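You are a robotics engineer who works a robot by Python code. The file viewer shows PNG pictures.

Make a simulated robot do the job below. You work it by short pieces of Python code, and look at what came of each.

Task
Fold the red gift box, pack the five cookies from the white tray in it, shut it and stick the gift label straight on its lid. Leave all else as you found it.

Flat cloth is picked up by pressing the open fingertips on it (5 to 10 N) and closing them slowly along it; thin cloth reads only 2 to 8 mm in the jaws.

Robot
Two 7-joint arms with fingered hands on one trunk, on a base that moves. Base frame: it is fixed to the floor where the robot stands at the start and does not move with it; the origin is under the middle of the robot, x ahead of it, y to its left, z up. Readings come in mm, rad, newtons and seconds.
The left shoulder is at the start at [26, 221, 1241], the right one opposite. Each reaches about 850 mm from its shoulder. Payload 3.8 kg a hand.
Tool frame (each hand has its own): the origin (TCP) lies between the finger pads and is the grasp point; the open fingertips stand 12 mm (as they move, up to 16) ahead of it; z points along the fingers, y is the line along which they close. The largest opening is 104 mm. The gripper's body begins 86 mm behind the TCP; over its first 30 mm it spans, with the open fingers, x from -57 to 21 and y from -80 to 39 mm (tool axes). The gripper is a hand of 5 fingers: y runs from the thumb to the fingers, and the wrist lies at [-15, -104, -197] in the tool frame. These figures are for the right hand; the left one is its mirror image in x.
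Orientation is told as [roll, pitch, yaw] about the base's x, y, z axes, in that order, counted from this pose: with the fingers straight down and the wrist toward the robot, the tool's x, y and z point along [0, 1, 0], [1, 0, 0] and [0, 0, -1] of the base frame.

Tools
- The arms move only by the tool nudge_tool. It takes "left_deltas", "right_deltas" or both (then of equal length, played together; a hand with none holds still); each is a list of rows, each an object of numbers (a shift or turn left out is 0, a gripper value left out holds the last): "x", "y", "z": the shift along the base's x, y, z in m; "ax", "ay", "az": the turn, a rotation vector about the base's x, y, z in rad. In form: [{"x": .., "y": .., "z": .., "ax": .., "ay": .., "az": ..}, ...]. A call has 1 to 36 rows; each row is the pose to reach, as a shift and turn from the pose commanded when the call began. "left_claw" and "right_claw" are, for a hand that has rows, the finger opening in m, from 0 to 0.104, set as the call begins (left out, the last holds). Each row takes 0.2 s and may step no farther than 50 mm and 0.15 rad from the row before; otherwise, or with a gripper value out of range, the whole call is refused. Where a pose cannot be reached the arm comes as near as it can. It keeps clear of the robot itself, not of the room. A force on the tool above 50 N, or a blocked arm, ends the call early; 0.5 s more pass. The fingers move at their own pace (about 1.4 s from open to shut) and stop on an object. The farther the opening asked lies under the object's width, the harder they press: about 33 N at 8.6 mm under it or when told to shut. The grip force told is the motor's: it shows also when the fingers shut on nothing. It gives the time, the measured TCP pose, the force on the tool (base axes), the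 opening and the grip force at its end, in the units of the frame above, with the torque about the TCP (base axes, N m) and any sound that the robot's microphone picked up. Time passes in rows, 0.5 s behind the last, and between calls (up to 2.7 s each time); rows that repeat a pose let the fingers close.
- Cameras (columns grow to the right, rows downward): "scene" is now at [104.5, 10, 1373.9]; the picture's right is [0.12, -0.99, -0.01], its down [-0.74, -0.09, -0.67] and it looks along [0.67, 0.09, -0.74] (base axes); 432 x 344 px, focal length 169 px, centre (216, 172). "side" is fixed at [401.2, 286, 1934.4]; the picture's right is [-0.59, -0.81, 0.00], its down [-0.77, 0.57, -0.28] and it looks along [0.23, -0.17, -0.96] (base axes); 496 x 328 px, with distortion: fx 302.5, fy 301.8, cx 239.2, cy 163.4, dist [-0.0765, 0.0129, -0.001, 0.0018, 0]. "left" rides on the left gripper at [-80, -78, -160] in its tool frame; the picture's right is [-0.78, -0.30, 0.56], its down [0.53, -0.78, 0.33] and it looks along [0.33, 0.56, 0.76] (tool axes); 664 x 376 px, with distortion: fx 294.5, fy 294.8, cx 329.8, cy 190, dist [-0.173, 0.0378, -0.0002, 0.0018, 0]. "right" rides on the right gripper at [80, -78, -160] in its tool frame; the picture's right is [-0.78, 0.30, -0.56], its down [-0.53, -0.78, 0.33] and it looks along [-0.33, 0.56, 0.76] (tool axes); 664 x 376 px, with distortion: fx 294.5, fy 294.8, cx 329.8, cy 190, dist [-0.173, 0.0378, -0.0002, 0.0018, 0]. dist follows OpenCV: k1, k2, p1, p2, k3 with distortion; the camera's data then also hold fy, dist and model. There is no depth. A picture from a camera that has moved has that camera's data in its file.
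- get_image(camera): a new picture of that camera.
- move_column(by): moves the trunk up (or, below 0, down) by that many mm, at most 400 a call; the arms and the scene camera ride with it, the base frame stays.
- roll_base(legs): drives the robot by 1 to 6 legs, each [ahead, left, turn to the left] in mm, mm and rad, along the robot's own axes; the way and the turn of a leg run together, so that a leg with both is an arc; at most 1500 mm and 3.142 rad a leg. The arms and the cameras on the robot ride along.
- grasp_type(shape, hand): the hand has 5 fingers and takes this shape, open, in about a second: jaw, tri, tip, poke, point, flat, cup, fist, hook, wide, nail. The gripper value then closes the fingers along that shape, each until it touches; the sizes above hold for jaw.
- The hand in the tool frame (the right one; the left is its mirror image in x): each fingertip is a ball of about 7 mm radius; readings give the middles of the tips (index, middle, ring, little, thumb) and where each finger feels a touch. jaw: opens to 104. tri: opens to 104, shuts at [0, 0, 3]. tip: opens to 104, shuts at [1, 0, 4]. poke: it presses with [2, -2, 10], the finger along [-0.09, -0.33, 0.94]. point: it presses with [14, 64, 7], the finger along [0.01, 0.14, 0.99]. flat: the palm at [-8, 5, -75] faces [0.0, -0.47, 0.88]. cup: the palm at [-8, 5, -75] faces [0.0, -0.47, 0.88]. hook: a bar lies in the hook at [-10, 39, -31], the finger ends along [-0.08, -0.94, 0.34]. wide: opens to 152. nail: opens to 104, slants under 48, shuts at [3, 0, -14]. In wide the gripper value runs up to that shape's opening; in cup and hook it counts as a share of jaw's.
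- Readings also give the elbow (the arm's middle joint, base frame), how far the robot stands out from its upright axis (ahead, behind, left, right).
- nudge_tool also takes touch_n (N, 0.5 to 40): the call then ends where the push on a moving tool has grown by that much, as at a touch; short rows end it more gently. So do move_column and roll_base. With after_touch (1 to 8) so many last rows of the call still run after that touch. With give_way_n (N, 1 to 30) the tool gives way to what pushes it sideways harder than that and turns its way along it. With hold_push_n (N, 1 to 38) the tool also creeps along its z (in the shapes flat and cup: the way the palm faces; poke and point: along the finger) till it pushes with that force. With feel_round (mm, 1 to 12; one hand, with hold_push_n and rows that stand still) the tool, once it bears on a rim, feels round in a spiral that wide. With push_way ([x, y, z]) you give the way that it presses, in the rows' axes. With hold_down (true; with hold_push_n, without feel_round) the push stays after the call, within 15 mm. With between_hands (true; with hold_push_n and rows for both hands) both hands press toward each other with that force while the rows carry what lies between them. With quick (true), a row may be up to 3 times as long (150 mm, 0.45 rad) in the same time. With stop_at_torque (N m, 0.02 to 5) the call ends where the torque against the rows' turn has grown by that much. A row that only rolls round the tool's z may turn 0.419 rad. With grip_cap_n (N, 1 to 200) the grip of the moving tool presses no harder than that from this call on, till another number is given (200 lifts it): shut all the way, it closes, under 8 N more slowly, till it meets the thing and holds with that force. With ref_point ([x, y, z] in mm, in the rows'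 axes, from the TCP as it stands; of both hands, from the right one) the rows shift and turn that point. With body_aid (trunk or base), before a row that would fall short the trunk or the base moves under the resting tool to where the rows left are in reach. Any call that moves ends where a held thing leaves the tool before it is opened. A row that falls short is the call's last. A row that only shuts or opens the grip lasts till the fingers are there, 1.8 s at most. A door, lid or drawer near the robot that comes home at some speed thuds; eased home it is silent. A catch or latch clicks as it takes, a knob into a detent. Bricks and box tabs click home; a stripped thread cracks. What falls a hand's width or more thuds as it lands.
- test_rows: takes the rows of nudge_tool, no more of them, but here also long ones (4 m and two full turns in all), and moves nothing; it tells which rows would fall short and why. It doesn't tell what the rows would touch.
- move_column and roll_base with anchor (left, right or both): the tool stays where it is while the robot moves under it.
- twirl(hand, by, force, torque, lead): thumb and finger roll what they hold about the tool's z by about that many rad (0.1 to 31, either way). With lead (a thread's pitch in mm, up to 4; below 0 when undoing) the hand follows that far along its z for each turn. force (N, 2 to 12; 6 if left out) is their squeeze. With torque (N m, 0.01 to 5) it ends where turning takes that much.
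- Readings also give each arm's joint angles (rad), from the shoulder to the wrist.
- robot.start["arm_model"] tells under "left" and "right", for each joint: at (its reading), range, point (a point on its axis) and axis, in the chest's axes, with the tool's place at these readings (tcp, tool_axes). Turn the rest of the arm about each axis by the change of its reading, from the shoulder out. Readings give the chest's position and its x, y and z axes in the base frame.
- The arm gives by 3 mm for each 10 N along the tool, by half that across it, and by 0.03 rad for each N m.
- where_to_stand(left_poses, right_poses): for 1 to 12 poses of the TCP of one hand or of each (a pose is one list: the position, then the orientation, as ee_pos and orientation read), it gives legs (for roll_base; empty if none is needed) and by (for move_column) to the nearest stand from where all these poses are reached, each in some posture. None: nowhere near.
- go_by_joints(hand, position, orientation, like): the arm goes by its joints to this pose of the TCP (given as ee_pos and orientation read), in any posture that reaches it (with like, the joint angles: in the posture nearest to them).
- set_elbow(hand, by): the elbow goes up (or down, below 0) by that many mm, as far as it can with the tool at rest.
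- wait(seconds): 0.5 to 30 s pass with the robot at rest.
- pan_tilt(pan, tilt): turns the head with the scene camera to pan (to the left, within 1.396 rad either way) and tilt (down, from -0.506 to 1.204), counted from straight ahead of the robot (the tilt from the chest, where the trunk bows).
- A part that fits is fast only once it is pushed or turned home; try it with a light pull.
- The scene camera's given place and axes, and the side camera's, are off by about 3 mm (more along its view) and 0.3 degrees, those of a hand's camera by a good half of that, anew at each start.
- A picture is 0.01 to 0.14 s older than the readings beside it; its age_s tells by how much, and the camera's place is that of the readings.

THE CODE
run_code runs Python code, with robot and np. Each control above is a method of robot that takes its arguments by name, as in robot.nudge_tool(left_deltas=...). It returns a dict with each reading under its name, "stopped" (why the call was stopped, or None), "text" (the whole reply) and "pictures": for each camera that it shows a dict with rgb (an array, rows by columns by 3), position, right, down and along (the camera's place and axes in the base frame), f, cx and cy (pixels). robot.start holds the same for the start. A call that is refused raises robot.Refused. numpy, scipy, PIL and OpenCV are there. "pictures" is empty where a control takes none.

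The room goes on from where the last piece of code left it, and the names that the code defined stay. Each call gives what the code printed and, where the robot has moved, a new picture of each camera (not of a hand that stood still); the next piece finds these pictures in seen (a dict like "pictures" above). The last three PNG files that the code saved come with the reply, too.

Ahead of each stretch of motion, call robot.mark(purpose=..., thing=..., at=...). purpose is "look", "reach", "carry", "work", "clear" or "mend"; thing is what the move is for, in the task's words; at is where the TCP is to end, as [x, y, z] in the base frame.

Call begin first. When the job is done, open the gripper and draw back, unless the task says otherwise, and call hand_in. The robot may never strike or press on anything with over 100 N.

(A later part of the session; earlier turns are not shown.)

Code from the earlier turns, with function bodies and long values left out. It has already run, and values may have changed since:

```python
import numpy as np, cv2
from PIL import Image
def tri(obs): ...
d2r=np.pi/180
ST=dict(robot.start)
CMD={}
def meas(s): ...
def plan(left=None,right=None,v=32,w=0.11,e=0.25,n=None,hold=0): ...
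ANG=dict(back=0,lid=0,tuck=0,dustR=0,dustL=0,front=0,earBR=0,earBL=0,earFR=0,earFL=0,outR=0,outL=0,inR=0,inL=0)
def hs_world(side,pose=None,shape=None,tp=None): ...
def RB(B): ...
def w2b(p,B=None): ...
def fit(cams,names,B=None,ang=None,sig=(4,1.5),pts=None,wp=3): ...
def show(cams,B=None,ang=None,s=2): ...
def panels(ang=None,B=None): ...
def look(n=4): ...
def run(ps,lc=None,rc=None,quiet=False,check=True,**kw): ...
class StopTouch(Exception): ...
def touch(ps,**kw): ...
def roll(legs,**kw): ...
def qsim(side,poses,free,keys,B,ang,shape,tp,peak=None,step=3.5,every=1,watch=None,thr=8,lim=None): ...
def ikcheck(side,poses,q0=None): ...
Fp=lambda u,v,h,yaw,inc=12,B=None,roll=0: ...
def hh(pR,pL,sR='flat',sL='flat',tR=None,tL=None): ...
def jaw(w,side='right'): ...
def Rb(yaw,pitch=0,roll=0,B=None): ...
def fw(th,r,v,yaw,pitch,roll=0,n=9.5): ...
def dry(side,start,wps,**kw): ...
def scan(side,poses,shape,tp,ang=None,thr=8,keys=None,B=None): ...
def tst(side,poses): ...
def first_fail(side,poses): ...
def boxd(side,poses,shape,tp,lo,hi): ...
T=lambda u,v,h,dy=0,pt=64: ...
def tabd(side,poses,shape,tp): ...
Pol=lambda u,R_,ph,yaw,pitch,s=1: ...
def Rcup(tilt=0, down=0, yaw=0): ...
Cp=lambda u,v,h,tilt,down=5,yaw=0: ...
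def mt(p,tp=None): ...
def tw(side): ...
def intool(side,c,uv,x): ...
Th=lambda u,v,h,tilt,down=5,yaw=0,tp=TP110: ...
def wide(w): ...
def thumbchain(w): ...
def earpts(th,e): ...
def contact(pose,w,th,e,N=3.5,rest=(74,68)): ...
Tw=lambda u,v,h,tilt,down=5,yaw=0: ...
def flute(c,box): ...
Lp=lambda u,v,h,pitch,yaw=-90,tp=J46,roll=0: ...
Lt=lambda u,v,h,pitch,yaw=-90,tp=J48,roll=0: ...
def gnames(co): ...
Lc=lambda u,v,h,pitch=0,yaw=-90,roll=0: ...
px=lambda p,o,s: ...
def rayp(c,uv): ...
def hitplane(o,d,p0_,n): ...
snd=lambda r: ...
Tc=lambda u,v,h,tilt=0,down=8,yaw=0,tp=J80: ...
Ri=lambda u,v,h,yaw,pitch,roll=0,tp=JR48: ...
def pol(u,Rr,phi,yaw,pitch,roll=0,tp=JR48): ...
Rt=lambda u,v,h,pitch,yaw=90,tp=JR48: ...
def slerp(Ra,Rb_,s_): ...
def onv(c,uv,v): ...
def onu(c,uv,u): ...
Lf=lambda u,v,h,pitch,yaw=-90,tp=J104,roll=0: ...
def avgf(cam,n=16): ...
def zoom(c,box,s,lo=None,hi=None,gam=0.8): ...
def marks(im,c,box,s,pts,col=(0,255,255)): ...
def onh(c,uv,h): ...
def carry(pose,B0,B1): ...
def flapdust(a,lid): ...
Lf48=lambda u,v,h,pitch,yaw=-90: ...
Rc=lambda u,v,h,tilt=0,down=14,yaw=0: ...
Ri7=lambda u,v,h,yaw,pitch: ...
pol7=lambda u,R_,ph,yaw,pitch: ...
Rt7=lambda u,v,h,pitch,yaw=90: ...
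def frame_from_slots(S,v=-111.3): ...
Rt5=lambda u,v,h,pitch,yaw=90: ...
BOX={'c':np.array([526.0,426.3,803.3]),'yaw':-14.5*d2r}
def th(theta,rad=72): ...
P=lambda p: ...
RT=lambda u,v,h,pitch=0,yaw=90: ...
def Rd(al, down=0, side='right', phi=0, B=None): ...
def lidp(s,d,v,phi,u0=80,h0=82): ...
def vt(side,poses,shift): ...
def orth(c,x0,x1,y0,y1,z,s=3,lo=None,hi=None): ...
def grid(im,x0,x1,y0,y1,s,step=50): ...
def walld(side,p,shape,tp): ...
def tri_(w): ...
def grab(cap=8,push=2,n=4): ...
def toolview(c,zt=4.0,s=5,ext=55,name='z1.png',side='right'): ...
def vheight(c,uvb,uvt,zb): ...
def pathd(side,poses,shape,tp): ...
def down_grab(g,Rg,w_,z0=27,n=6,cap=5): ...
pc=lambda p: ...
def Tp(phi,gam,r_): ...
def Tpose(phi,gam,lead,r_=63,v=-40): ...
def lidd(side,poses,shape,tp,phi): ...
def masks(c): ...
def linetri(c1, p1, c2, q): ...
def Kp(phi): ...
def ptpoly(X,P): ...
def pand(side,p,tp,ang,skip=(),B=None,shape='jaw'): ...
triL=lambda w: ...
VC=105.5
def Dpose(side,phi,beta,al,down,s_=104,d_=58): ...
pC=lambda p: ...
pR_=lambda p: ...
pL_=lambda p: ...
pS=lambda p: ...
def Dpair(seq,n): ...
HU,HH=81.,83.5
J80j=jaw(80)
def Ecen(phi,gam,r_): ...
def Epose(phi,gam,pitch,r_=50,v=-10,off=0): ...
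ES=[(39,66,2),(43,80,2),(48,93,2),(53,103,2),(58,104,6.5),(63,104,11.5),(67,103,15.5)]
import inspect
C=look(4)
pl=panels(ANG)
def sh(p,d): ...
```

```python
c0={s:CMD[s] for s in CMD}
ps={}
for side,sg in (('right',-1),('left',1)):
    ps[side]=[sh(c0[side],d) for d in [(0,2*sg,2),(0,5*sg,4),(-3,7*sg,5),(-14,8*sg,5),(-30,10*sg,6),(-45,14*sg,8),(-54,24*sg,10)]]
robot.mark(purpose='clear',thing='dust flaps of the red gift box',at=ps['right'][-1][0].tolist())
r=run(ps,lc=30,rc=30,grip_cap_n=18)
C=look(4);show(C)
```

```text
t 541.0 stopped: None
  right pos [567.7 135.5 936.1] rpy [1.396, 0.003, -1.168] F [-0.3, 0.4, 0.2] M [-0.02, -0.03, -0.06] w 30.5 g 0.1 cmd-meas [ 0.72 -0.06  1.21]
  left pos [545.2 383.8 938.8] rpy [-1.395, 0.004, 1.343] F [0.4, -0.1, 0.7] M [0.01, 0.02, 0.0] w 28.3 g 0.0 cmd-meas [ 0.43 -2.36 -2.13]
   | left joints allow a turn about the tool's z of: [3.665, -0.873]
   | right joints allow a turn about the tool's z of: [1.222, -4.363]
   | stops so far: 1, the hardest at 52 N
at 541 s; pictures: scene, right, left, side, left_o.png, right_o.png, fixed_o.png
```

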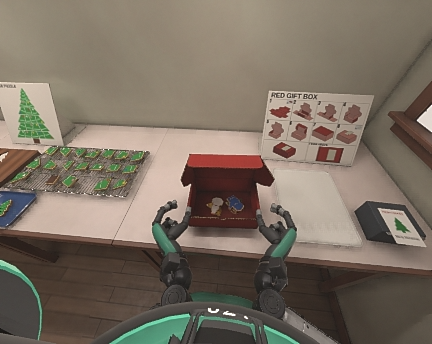

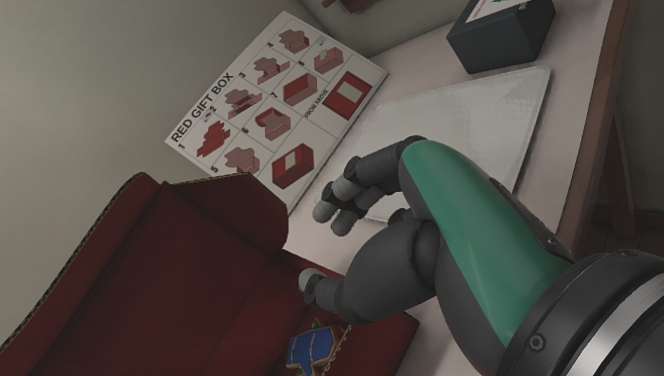

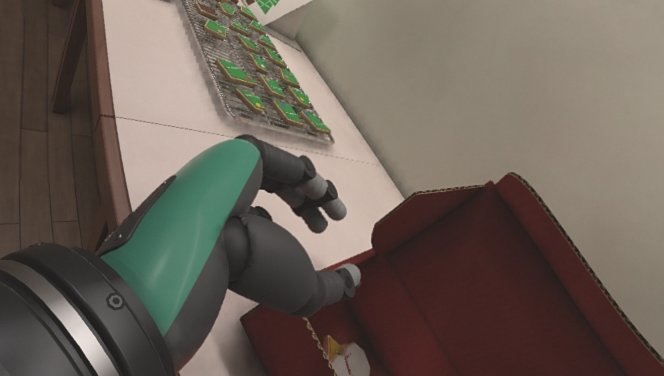

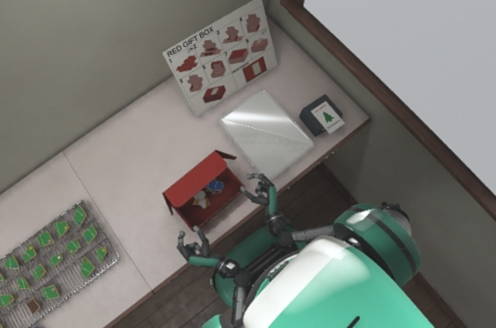

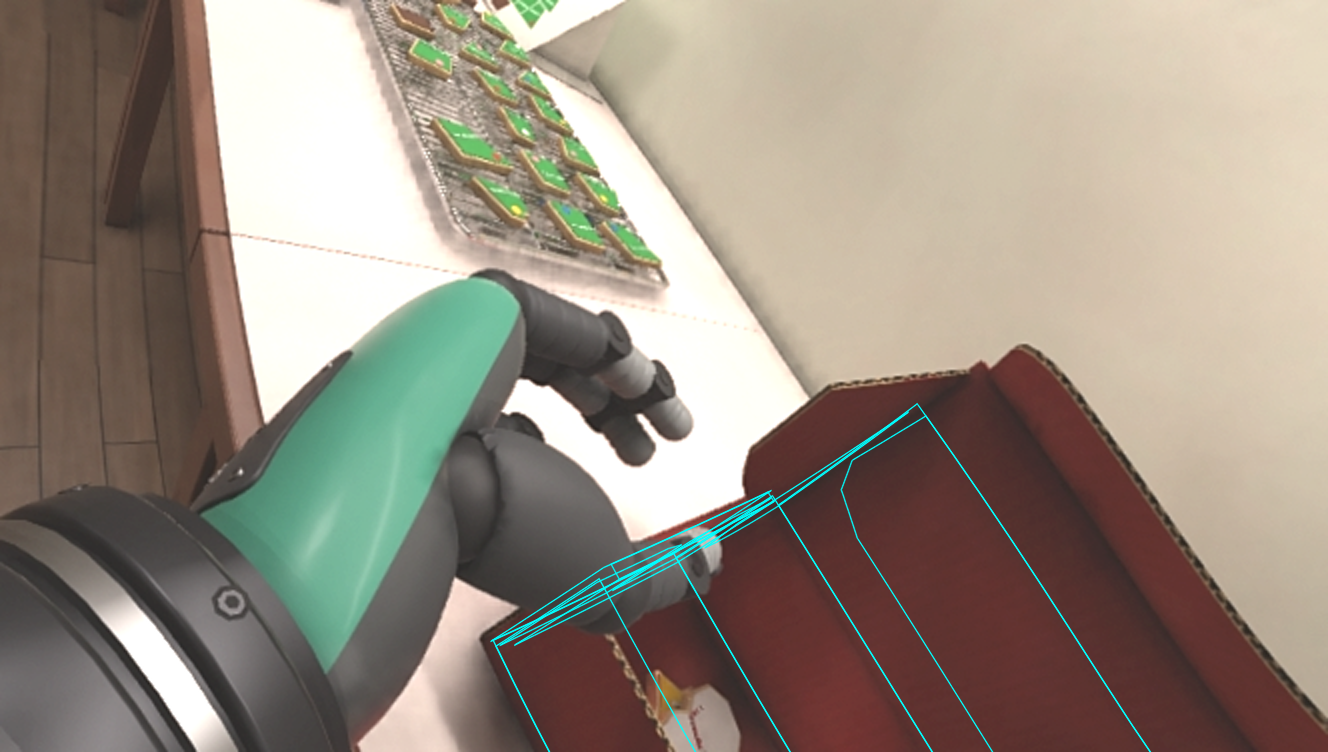

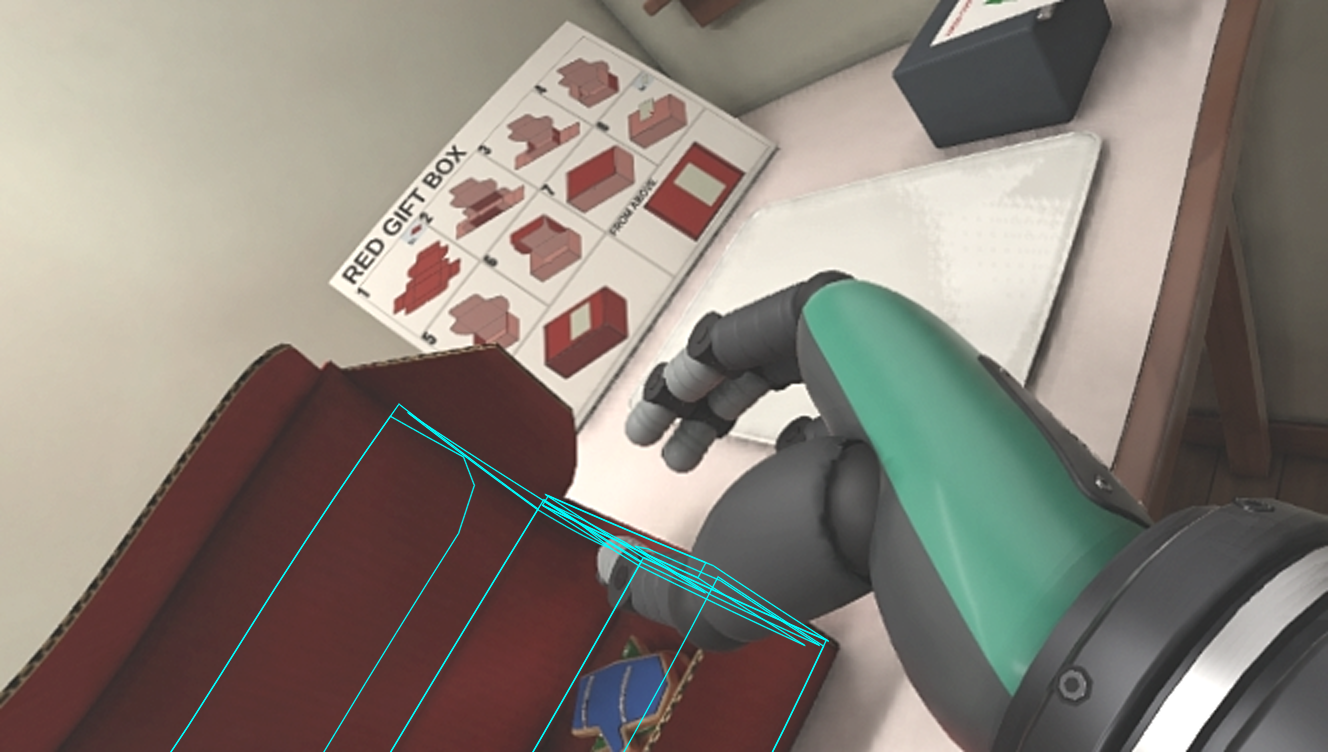

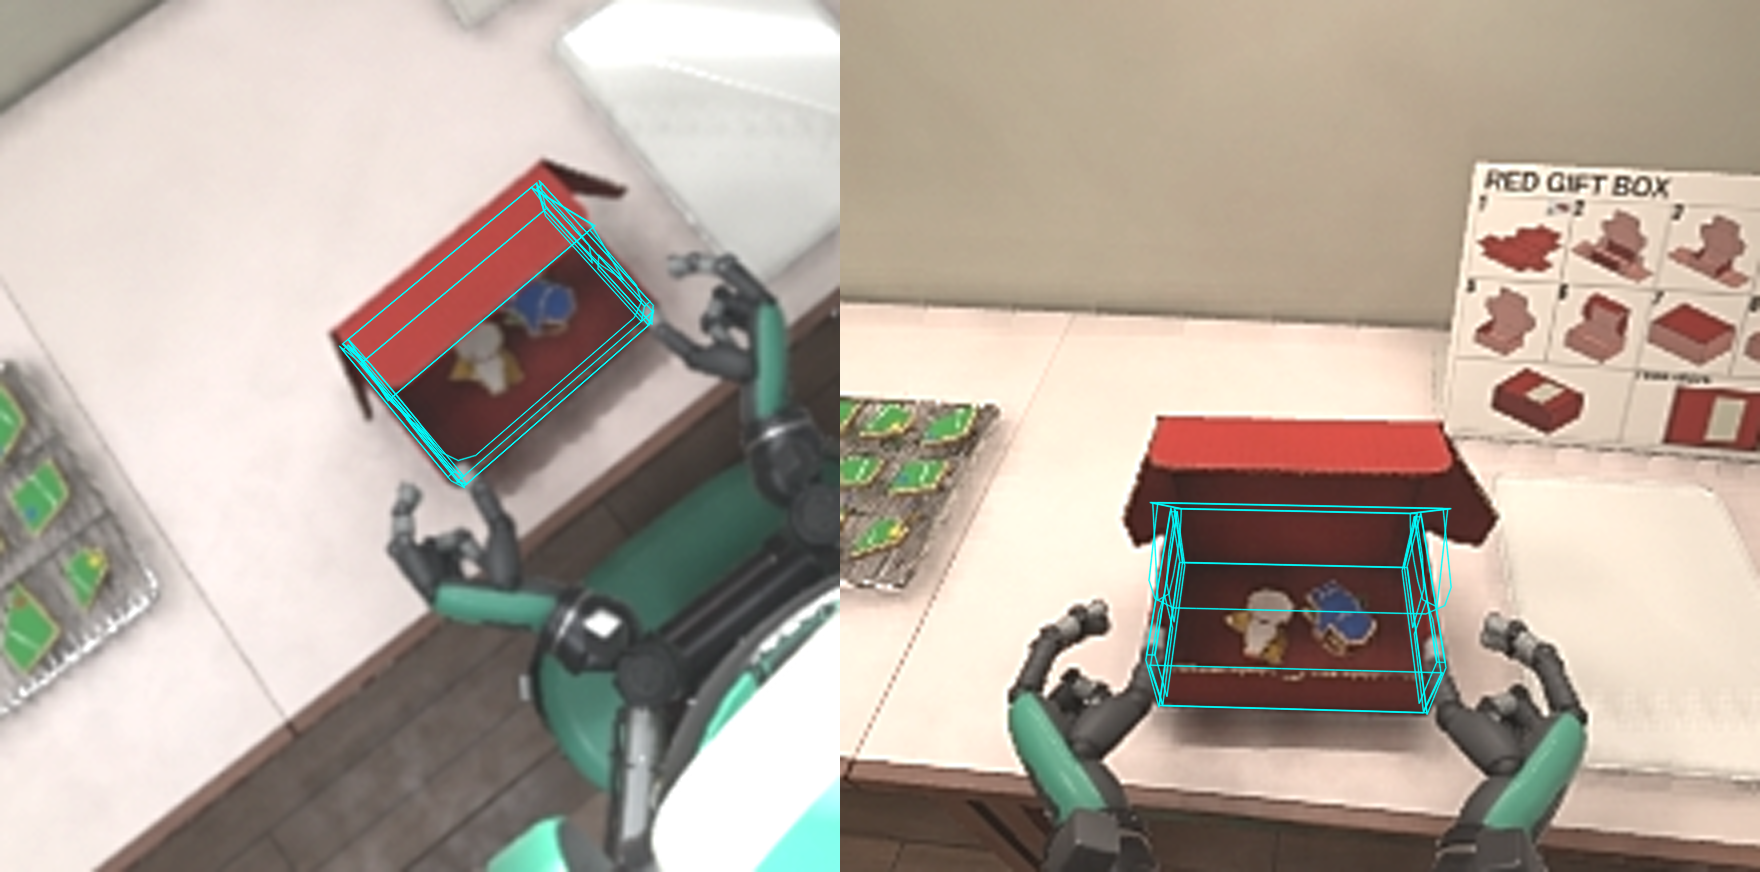

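```python
B1,a1=fit([C['side'],C['scene'],C['left'],C['right']],['lid','tuck','dustR','dustL'],ang={'lid':10,'tuck':66,'dustR':60,'dustL':60})
B2,a2=fit([C['side'],C['scene'],C['left'],C['right']],['x','y','yaw','lid','tuck','dustR','dustL'],B=B1,ang=a1)
show(C,B2,a2)
```

```text
{'lid': 15.8, 'tuck': 62.5, 'dustR': 60.3, 'dustL': 71.5}
{'x': 643.1, 'y': 267.2, 'yaw': 6.1, 'lid': 16.4, 'tuck': 61.6, 'dustR': 59.2, 'dustL': 72.1}
at 541 s; pictures: left_o.png, right_o.png, fixed_o.png
```

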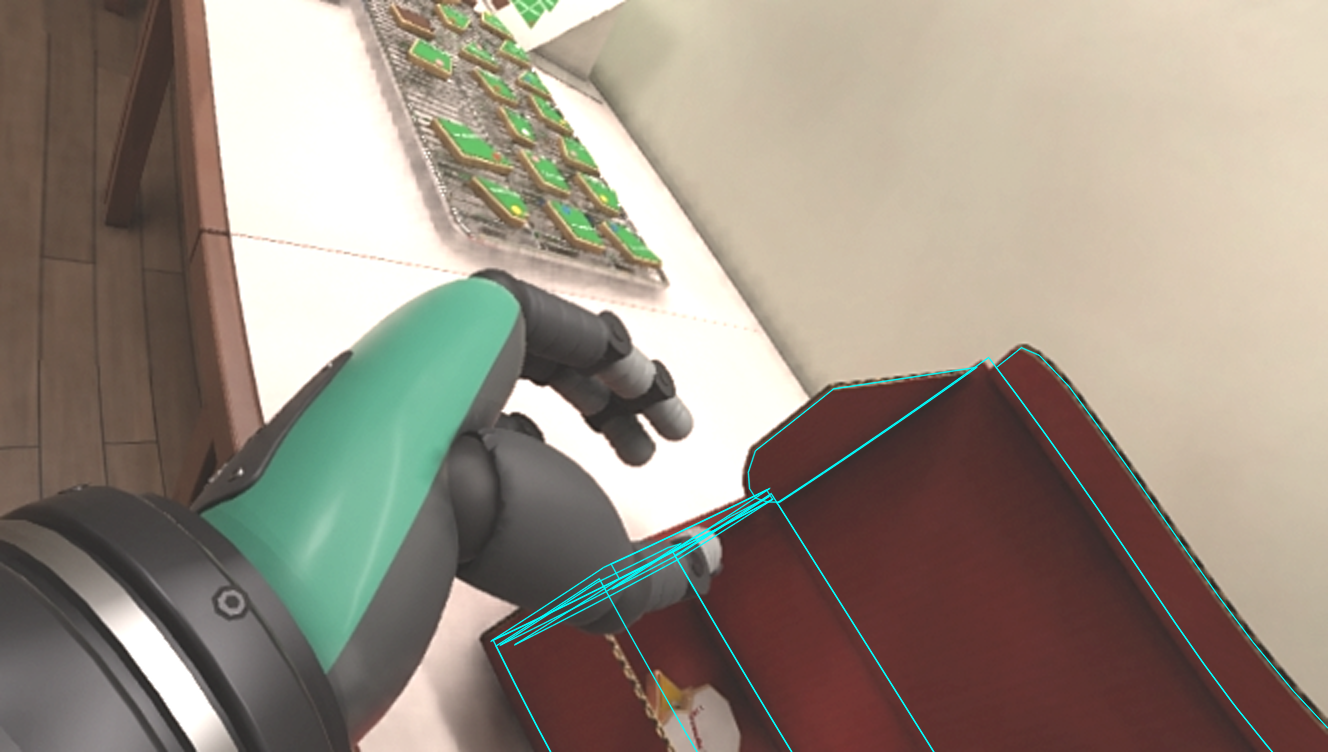

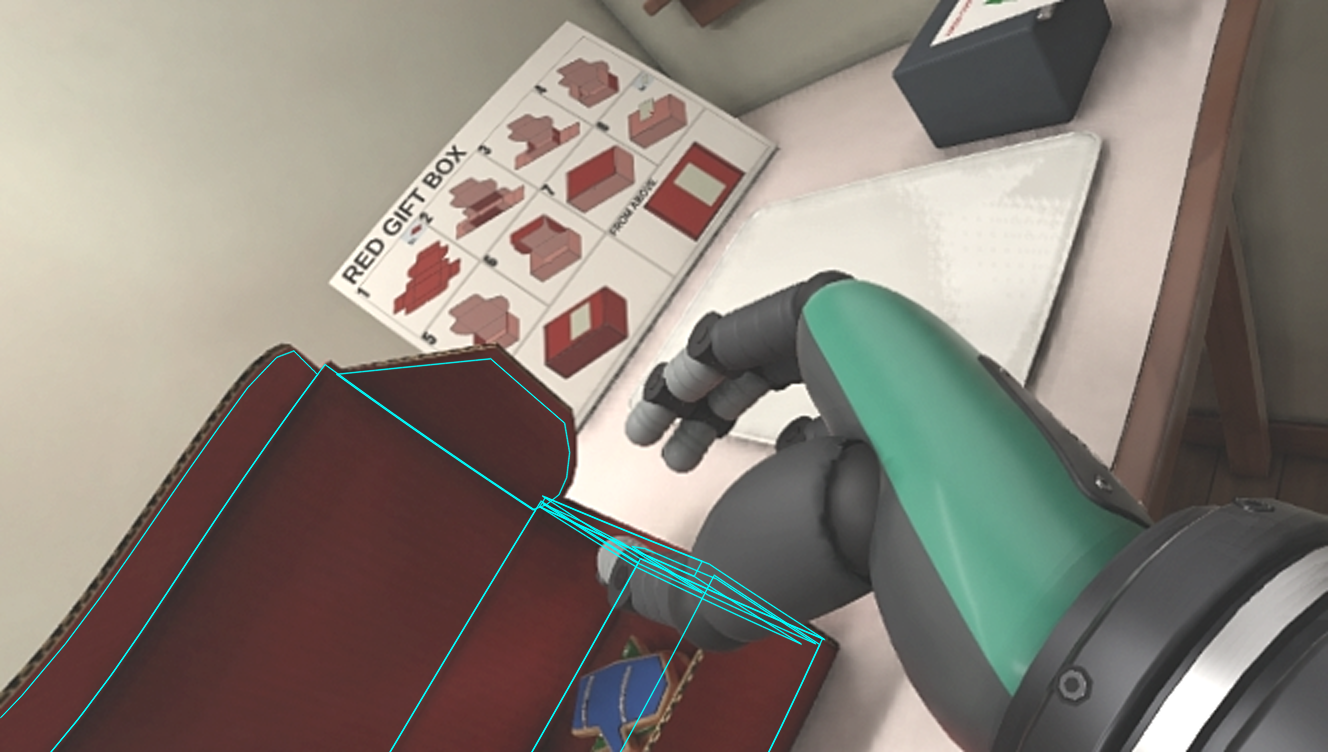

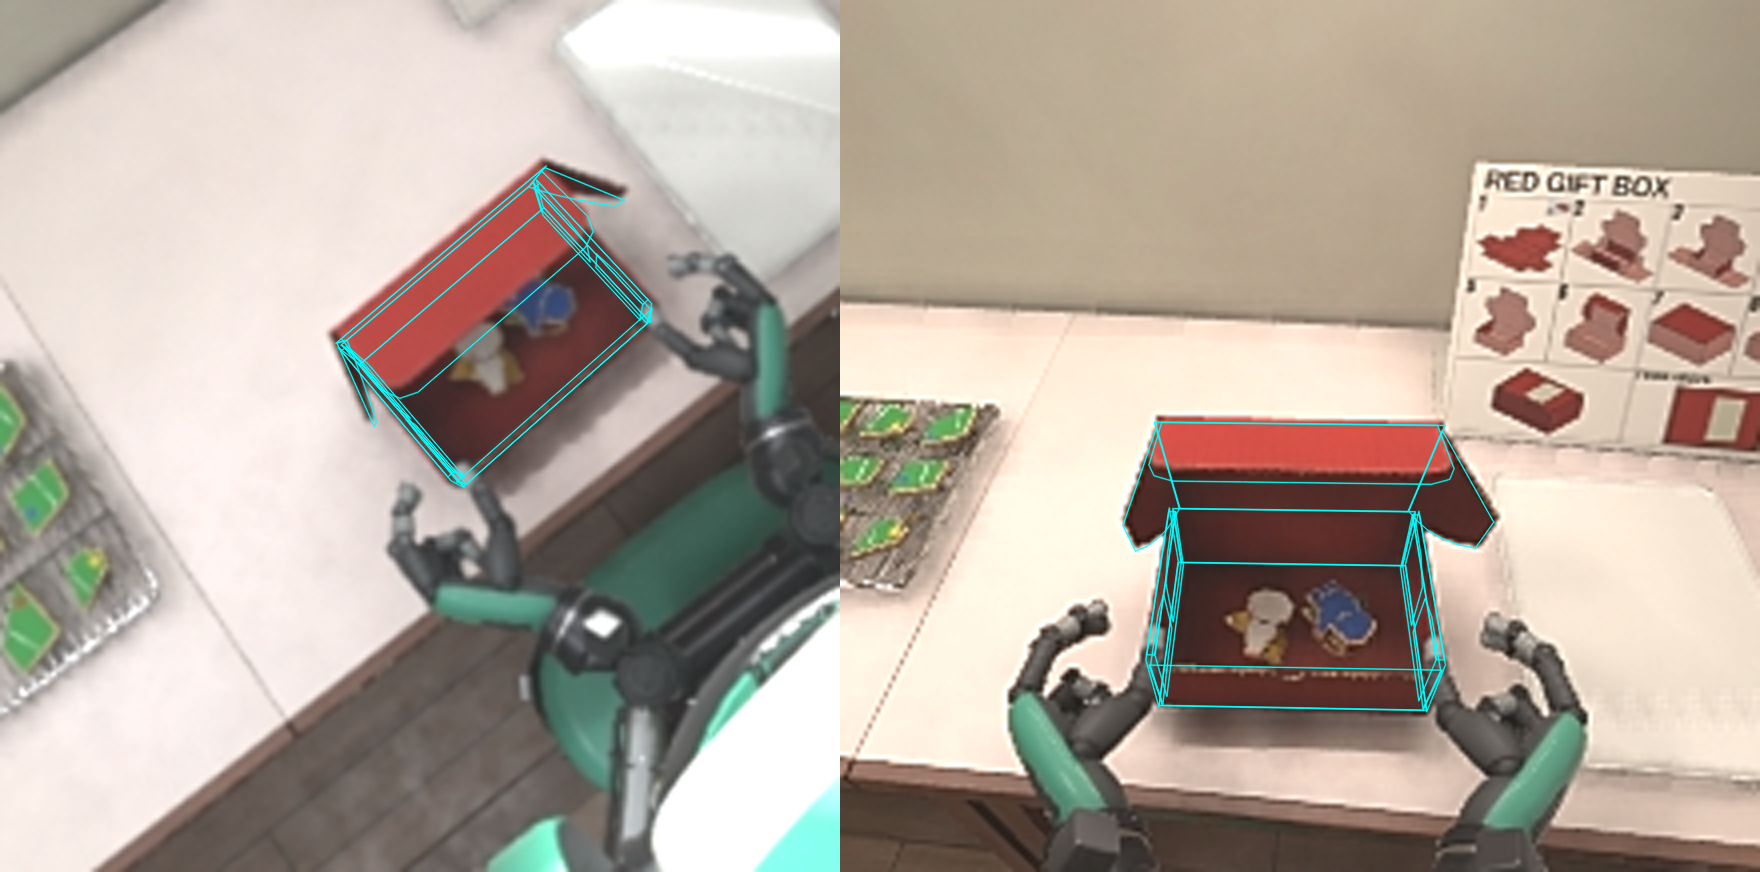

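```python
import linecache
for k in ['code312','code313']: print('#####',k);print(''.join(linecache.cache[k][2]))
cr=avgf('right',6);cl=avgf('left',6);cc=avgf('scene',12);cs5=avgf('side',12)
Image.fromarray(zoom(cr,(130,150,330,290),7,lo=10,hi=110)).save('z1.png')
Image.fromarray(zoom(cl,(340,150,540,290),7,lo=10,hi=110)).save('z2.png')
Image.fromarray(np.concatenate([zoom(cc,(170,145,285,235),8,lo=20,hi=170),zoom(cs5,(150,140,250,230),8,lo=20,hi=170)],1)).save('z3.png')
print(VC,HU,HH)
```

```text
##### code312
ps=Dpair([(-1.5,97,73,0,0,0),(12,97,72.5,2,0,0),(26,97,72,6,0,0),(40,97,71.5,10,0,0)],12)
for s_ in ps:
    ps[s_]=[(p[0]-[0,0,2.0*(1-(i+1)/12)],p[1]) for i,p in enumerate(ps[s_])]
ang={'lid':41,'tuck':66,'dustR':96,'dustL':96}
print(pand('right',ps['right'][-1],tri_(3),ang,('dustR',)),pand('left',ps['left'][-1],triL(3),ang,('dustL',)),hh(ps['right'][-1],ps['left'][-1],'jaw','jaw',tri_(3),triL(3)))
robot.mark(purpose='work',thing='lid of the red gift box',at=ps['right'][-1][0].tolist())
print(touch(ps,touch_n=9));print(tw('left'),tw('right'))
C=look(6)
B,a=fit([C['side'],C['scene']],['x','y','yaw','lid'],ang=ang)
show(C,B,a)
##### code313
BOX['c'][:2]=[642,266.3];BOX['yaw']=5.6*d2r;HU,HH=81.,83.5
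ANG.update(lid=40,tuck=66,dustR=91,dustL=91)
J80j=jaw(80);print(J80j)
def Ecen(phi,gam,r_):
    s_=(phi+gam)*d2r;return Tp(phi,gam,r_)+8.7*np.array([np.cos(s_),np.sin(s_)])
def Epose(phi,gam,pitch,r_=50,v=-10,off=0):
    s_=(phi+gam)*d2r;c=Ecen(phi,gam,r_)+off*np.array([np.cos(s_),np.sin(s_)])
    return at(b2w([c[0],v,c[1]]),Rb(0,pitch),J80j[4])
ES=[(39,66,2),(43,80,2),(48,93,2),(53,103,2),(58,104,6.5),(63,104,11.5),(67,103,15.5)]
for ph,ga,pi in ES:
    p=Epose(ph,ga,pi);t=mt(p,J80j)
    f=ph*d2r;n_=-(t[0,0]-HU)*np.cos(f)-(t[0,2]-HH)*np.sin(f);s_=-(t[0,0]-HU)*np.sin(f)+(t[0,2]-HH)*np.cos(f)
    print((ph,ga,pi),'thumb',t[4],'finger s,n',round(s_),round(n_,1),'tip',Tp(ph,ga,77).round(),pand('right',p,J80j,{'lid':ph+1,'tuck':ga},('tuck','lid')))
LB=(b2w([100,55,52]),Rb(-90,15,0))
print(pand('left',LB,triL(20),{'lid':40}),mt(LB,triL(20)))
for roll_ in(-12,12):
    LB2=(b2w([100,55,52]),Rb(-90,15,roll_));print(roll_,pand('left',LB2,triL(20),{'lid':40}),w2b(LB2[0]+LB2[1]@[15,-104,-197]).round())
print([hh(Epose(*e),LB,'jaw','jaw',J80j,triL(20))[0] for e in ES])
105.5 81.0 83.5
at 541 s; pictures: z1.png, z2.png, z3.png
```

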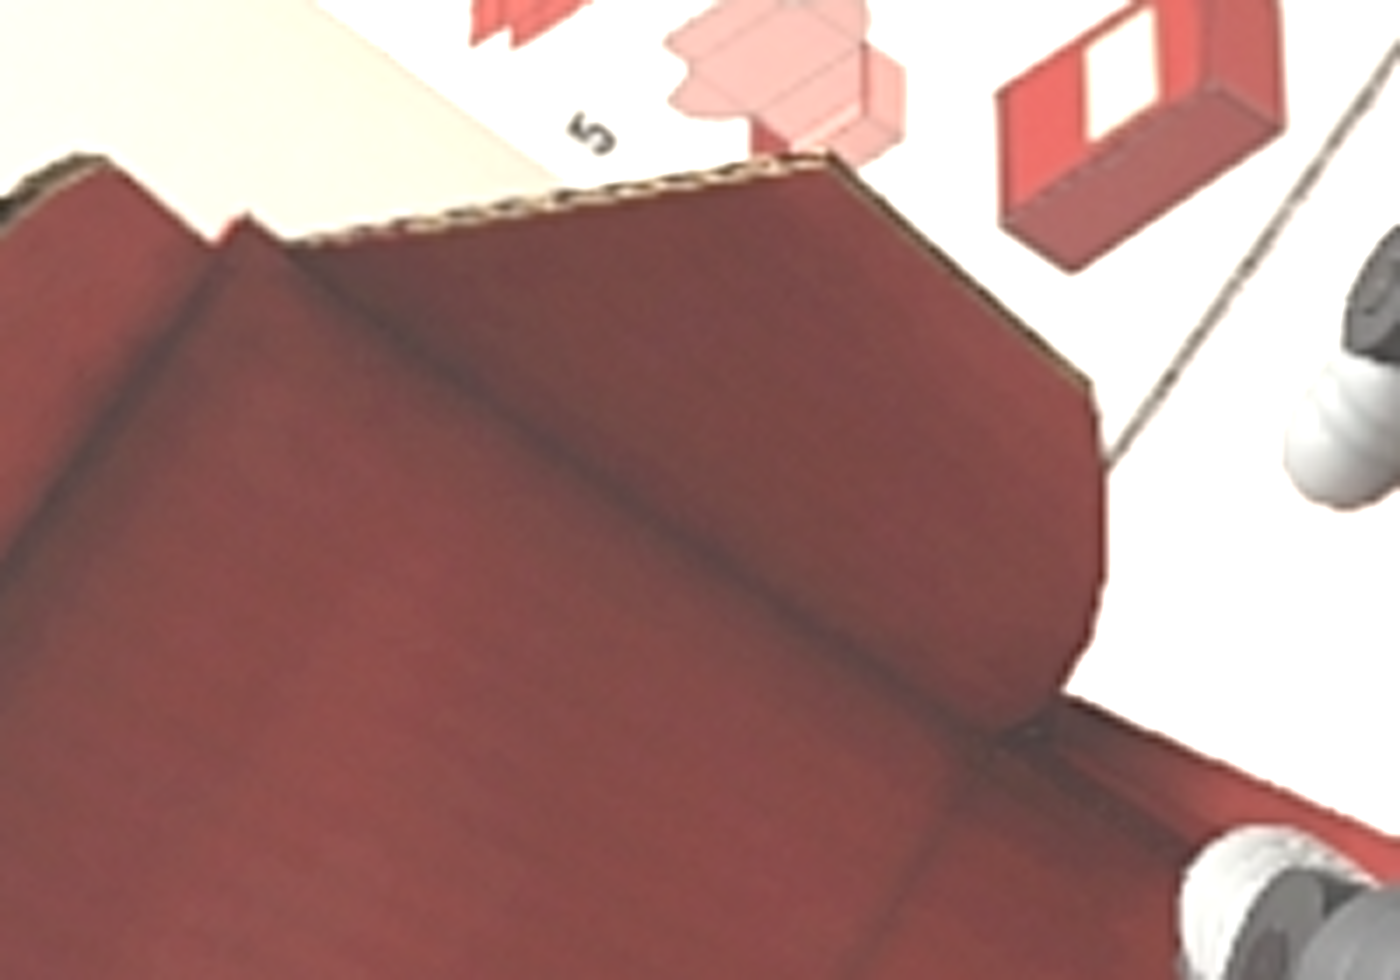

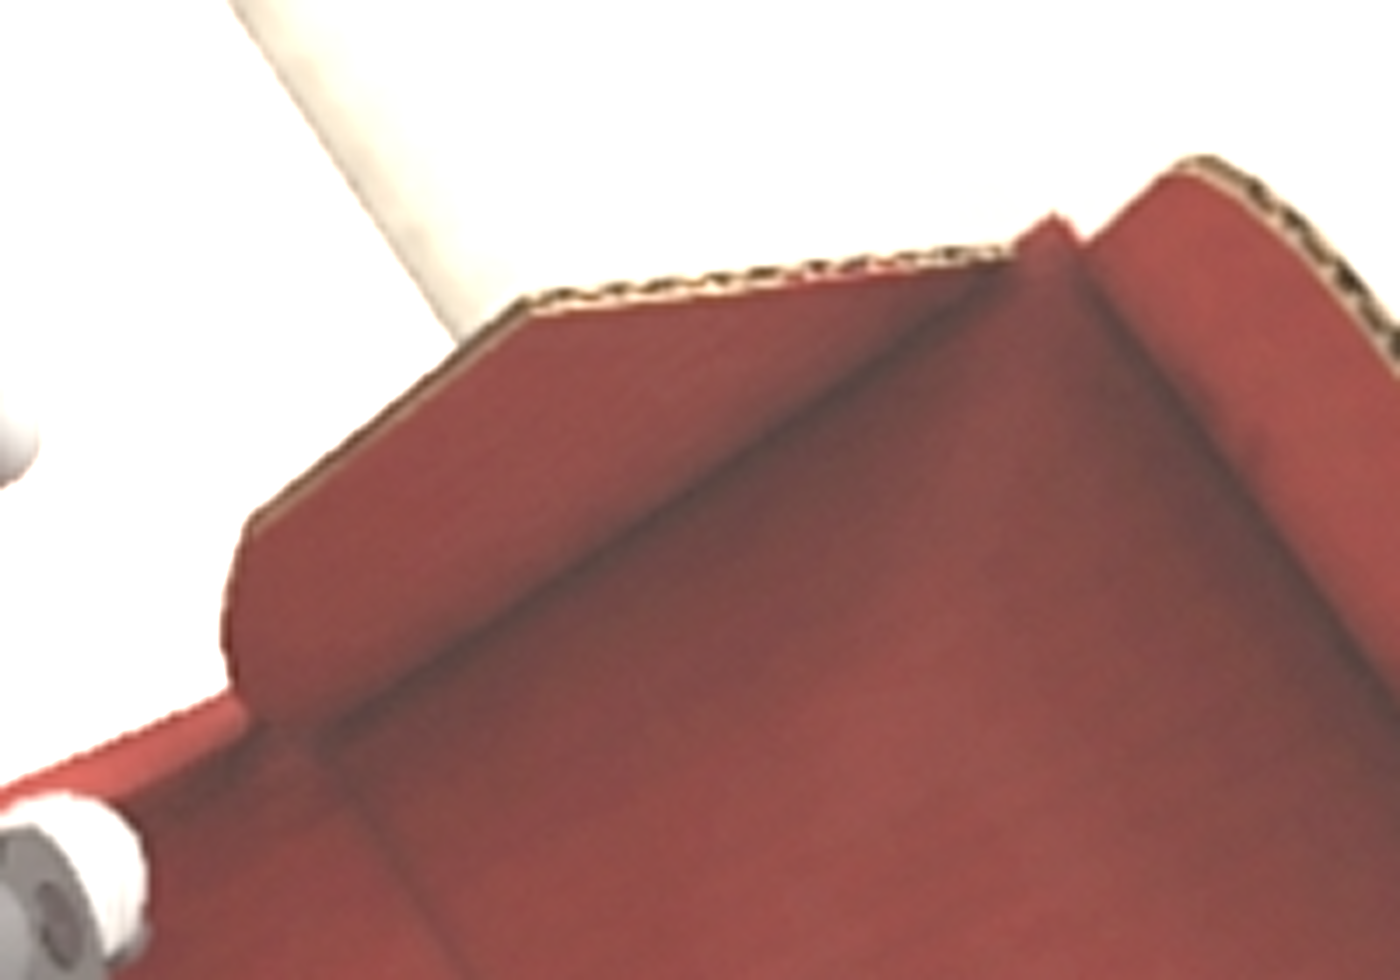

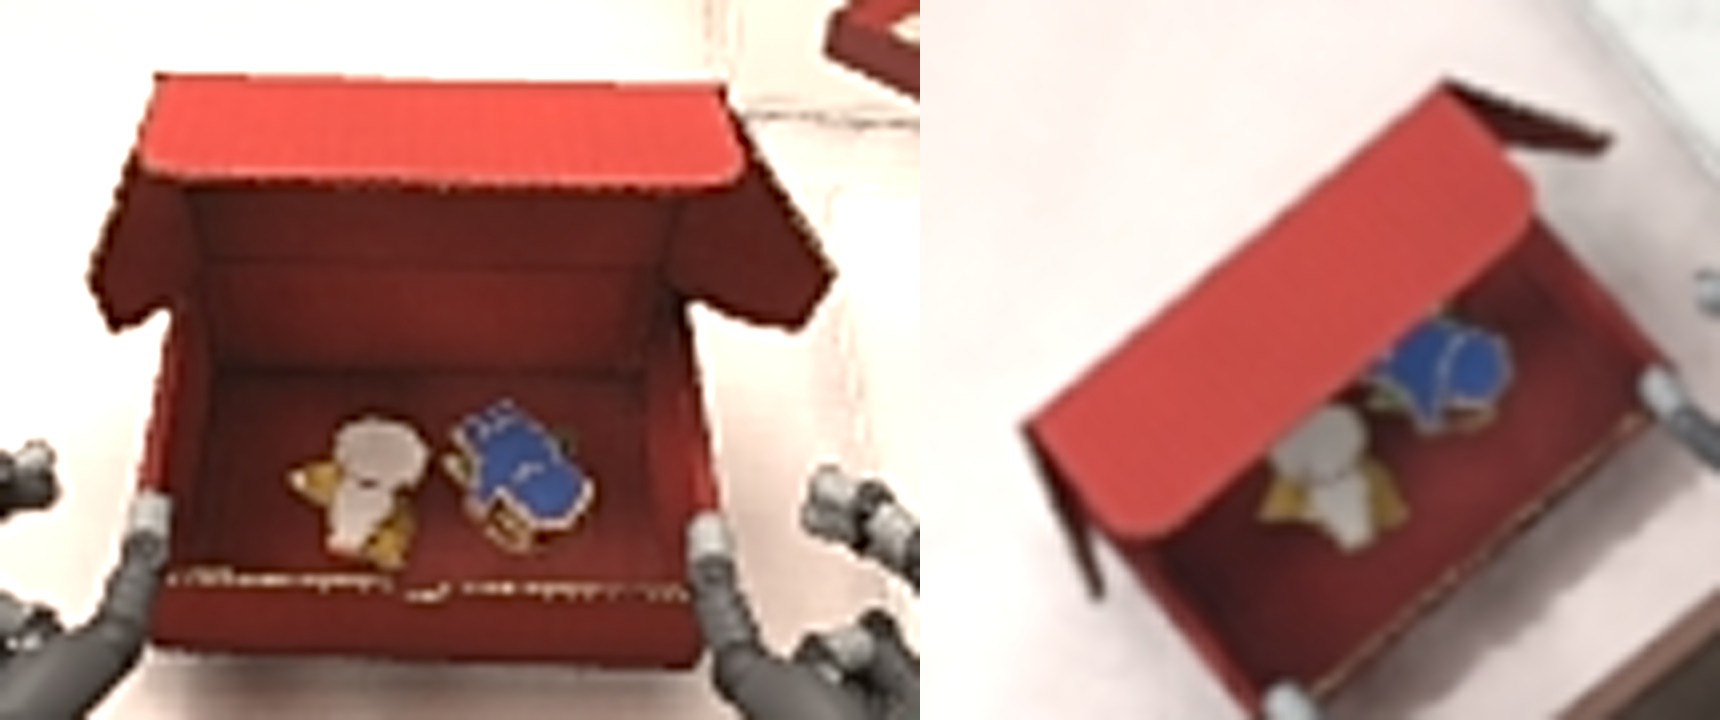

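```python
R_=lambda p:(cr,px(p,(130,150),7));L_=lambda p:(cl,px(p,(340,150),7));S_=lambda p:(cc,px(p,(170,145),8));D_=lambda p:(cs5,px((p[0]-920,p[1]),(150,140),8))
P={'lidR':[R_((245,217)),S_((723,88)),D_((1447,82))],'lidL':[L_((1053,215)),S_((157,75)),D_((1025,423))],
'dR1':[R_((828,160)),S_((835,272)),D_((1612,138))],'dR2':[R_((1088,385)),S_((800,330))],
'dL1':[L_((527,305)),S_((90,272)),D_((1097,598))],'dL2':[L_((250,520)),S_((113,330))]}
for k,v in P.items():
    X,e=tri(v);b=w2b(X);print(k,b.round(1),np.round(e,1))
    if k.startswith('lid'): print('  phi',np.degrees(np.arctan2(HU-b[0],b[2]-HH)),np.hypot(HU-b[0],b[2]-HH))
    else:
        f=14*d2r;s_=-(b[0]-HU)*np.sin(f)+(b[2]-HH)*np.cos(f);d_=-(b[0]-HU)*np.cos(f)-(b[2]-HH)*np.sin(f);print('  s,d',s_,d_,'beta',np.degrees(np.arctan2(d_,abs(b[1])-VC)),np.hypot(d_,abs(b[1])-VC))
```

```text
lidR [  46.2 -107.7  227.5] [[-0.3  1.9]
 [ 0.8 -0.3]
 [-0.1  0.2]]
  phi 13.571115274905363 148.13482654274807
lidL [ 49.5 108.  225.1] [[ 1.4  2. ]
 [ 0.1 -0. ]
 [-0.6  0.5]]
  phi 12.528593409945511 145.09836238354202
dR1 [  -3.6 -151.   180.1] [[-0.3  1.1]
 [ 0.8 -0. ]
 [-0.3  0.2]]
  s,d 114.22034439574367 58.74233844779086 beta 52.20978848466375 74.33295365358772
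dR2 [   7.3 -150.6  130.5] [[-0.5  1.5]
 [ 0.5 -0. ]]
  s,d 63.47290123906906 60.16732217611471 beta 53.14373996784108 75.19573121327475
dL1 [-10.2 131.8 176.5] [[ 1.8  1.2]
 [-0.2  0.5]
 [-0.4  0. ]]
  s,d 112.31183731596421 65.94390317621482 beta 68.24441318343825 71.00106661018542
dL2 [  5.  133.6 123.5] [[ 0.3  0.8]
 [-0.2 -0. ]]
  s,d 57.20234840804319 64.06397628371941 beta 66.34396950188238 69.94106956292342
at 541 s; pictures: none, as the robot has not moved
```

```python
ANG.update(lid=14,tuck=64,dustR=53,dustL=67)
gR=Dpose('right',13,53,58,0,100,58);gL=Dpose('left',13,67,66,0,100,58)
pre={s:(g[0]-38*g[1][:,2]+[0,0,-3],g[1]) for s,g in(('right',gR),('left',gL))}
psA=plan(left=[pre['left'],gL],right=[pre['right'],gR],v=20)
print(len(psA['left']))
for s,tf in(('right',tri_),('left',triL)):
    print(s,tst(s,psA[s]))
    for p in psA[s]: print('  ',w2b(p[0]).round(),pand(s,p,tf(34),{}))
def Dseq(seq,n):
    t=np.linspace(0,1,len(seq));tt=np.linspace(0,1,n+1)[1:];S=np.array(seq,float)
    I=np.array([np.interp(tt,t,S[:,k]) for k in range(S.shape[1])]).T
    return {'right':[Dpose('right',ph,bR,aR,dn,100,58) for ph,bR,bL,aR,aL,dn in I],'left':[Dpose('left',ph,bL,aL,dn,100,58) for ph,bR,bL,aR,aL,dn in I]}
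SQ=[(13,53,67,58,66,0),(10,76,82,67,70,0),(11,97,97,73,73,0),(22,97,97,72.5,72.5,6),(33,97,97,72,72,12),(42,94,94,71,71,17)]
psB=Dseq(SQ,15)
for s,tf in(('right',tri_),('left',triL)):
    print(s,tst(s,psA[s]+psB[s]),pand(s,psB[s][-1],tf(3),{'lid':43,'tuck':64,'dustR':94,'dustL':94},('dustR','dustL')))
print([hh(a,b,'jaw','jaw',tri_(3),triL(3))[0] for a,b in zip(psB['right'],psB['left'])])
Lh=Dpose('left',42,89,70,17,100,58)
for e,off in[((42,64,2),30),((42,64,2),0),((46,80,2),0)]:
    p=Epose(*e,off=off);print(e,off,w2b(p[0]).round(),hh(p,Lh,'jaw','jaw',J80j,triL(3)),tst('right',[p]))
```

```text
8
right ok
   [ -79. -132.  139.] {}
   [ -68. -145.  148.] {}
   [ -54. -154.  156.] {}
   [ -39. -160.  163.] {}
   [ -24. -162.  167.] {'dustR': (21, 9)}
   [  -9. -159.  169.] {'dustR': (15, 69)}
   [   4. -150.  170.] {'dustR': (15, 69)}
   [  11. -142.  171.] {'dustR': (14, 24)}
left ok
   [-79. 129. 139.] {}
   [-69. 137. 148.] {}
   [-56. 143. 156.] {}
   [-43. 145. 163.] {}
   [-29. 145. 166.] {'dustL': (21, 9)}
   [-15. 141. 168.] {'dustL': (14, 69)}
   [ -3. 134. 169.] {'dustL': (15, 24)}
   [  4. 130. 169.] {'dustL': (13, 24)}
right ok {'tuck': (14, 61), 'front': (8, 52), 'outR': (7, 52), 'inR': (13, 52)}
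left ok {'tuck': (14, 61), 'front': (8, 52), 'outL': (7, 52), 'inL': (13, 52)}
[161, 132, 103, 79, 55, 31, 33, 34, 35, 37, 38, 38, 42, 46, 50]
(42, 64, 2) 30 [-30. -10. 222.] (102, 74, 74) ok
(42, 64, 2) 0 [-21. -10. 193.] (82, 74, 74) ok
(46, 80, 2) 0 [-24. -10. 169.] (61, 74, 74) ok
at 541 s; pictures: scene, side
```

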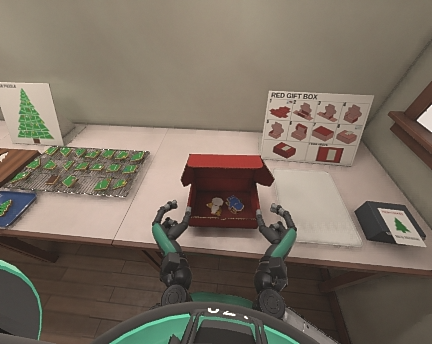

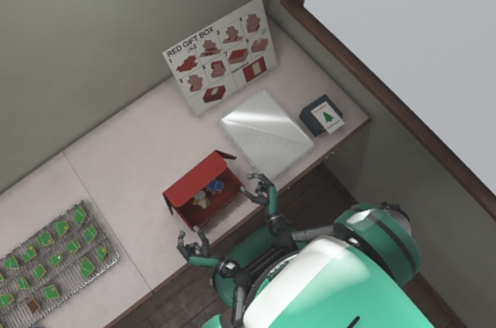

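```python
robot.mark(purpose='mend',thing='side flaps of the lid',at=gR[0].tolist())
r=run(psA,lc=34,rc=34,quiet=True)
print(w2b(meas('right')[0]),w2b(meas('left')[0]),r.get('left_touch'),r.get('right_touch'))
assert not any(r['left_touch']) and not any(r['right_touch'])
r=run({'left':[CMD['left']]*2,'right':[CMD['right']]*2},lc=0,rc=0,grip_cap_n=18)
print(tw('left'),tw('right'))
```

```text
[  11.01 -141.85  170.1 ] [  4.52 128.07 171.7 ] None None
Traceback (most recent call last):
  File "code323", line 4, in <module>
    assert not any(r['left_touch']) and not any(r['right_touch'])
                   ~^^^^^^^^^^^^^^
KeyError: 'left_touch'
at 543 s; pictures: scene, right, left, side
```

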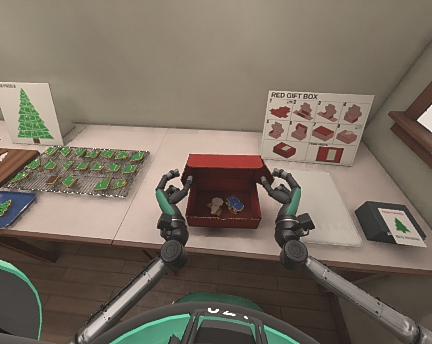

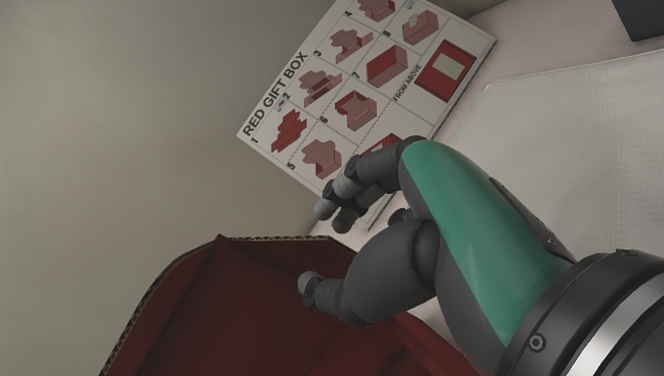

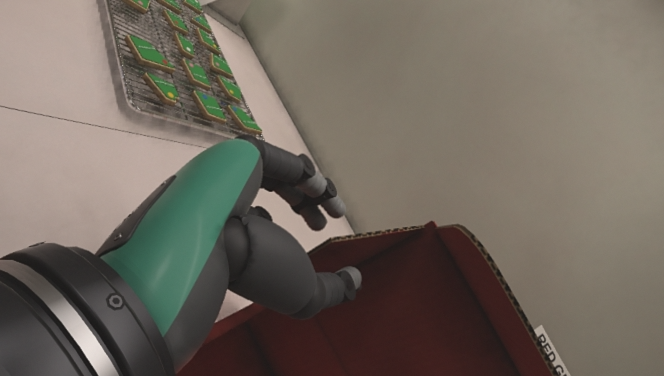

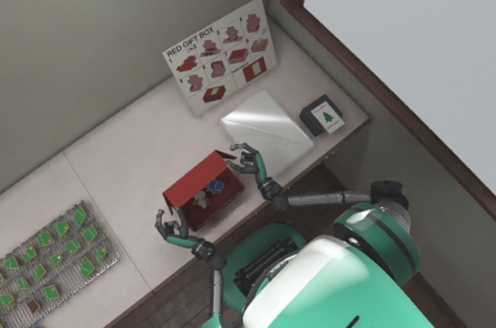

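```python
r=run({'left':[CMD['left']]*2,'right':[CMD['right']]*2},lc=0,rc=0,grip_cap_n=18)
print(tw('left'),tw('right'))
```

```text
t 545.6 stopped: None
  left pos [634.  393.5 973.5] rpy [-1.57, 0.009, 1.253] F [-0.4, 1.1, 0.3] M [0.01, 0.02, 0.01] w 0.0 g 18.0 cmd-meas [-0.57  2.25 -1.27]
  right pos [666.3 127.4 974.2] rpy [1.571, -0.003, -0.925] F [-0.3, 0.0, 2.9] M [-0.08, -0.06, 0.0] w 0.7 g 18.5 cmd-meas [ 0.77 -1.69 -0.38]
   | left_mean force: [-0.07, 0.13, 0.05]
   | left_touch: [[-10.1, 2.4, 4.5], [8.7, 3.0, 2.9], -, -, [-1.9, -0.5, 3.6]]
   | right_mean force: [-0.02, -0.35, 0.36]
   | right_touch: [[7.2, -2.5, 2.3], [-11.6, 1.0, 4.3], -, -, [0.0, -4.5, 1.8]]
   | left joints allow a turn about the tool's z of: [6.283, -1.047]
   | right joints allow a turn about the tool's z of: [0.698, -4.014]
   | stops so far: 1, the hardest at 52 N
[[9.6, 127.8, 180.3], [8.3, 128.9, 161.5], None, None, [7.6, 125.5, 172.1]] [[11.3, -137.3, 178.1], [14.8, -139.2, 159.3], None, None, [9.8, -135.8, 170.9]]
at 546 s; pictures: scene, right, left, side
```

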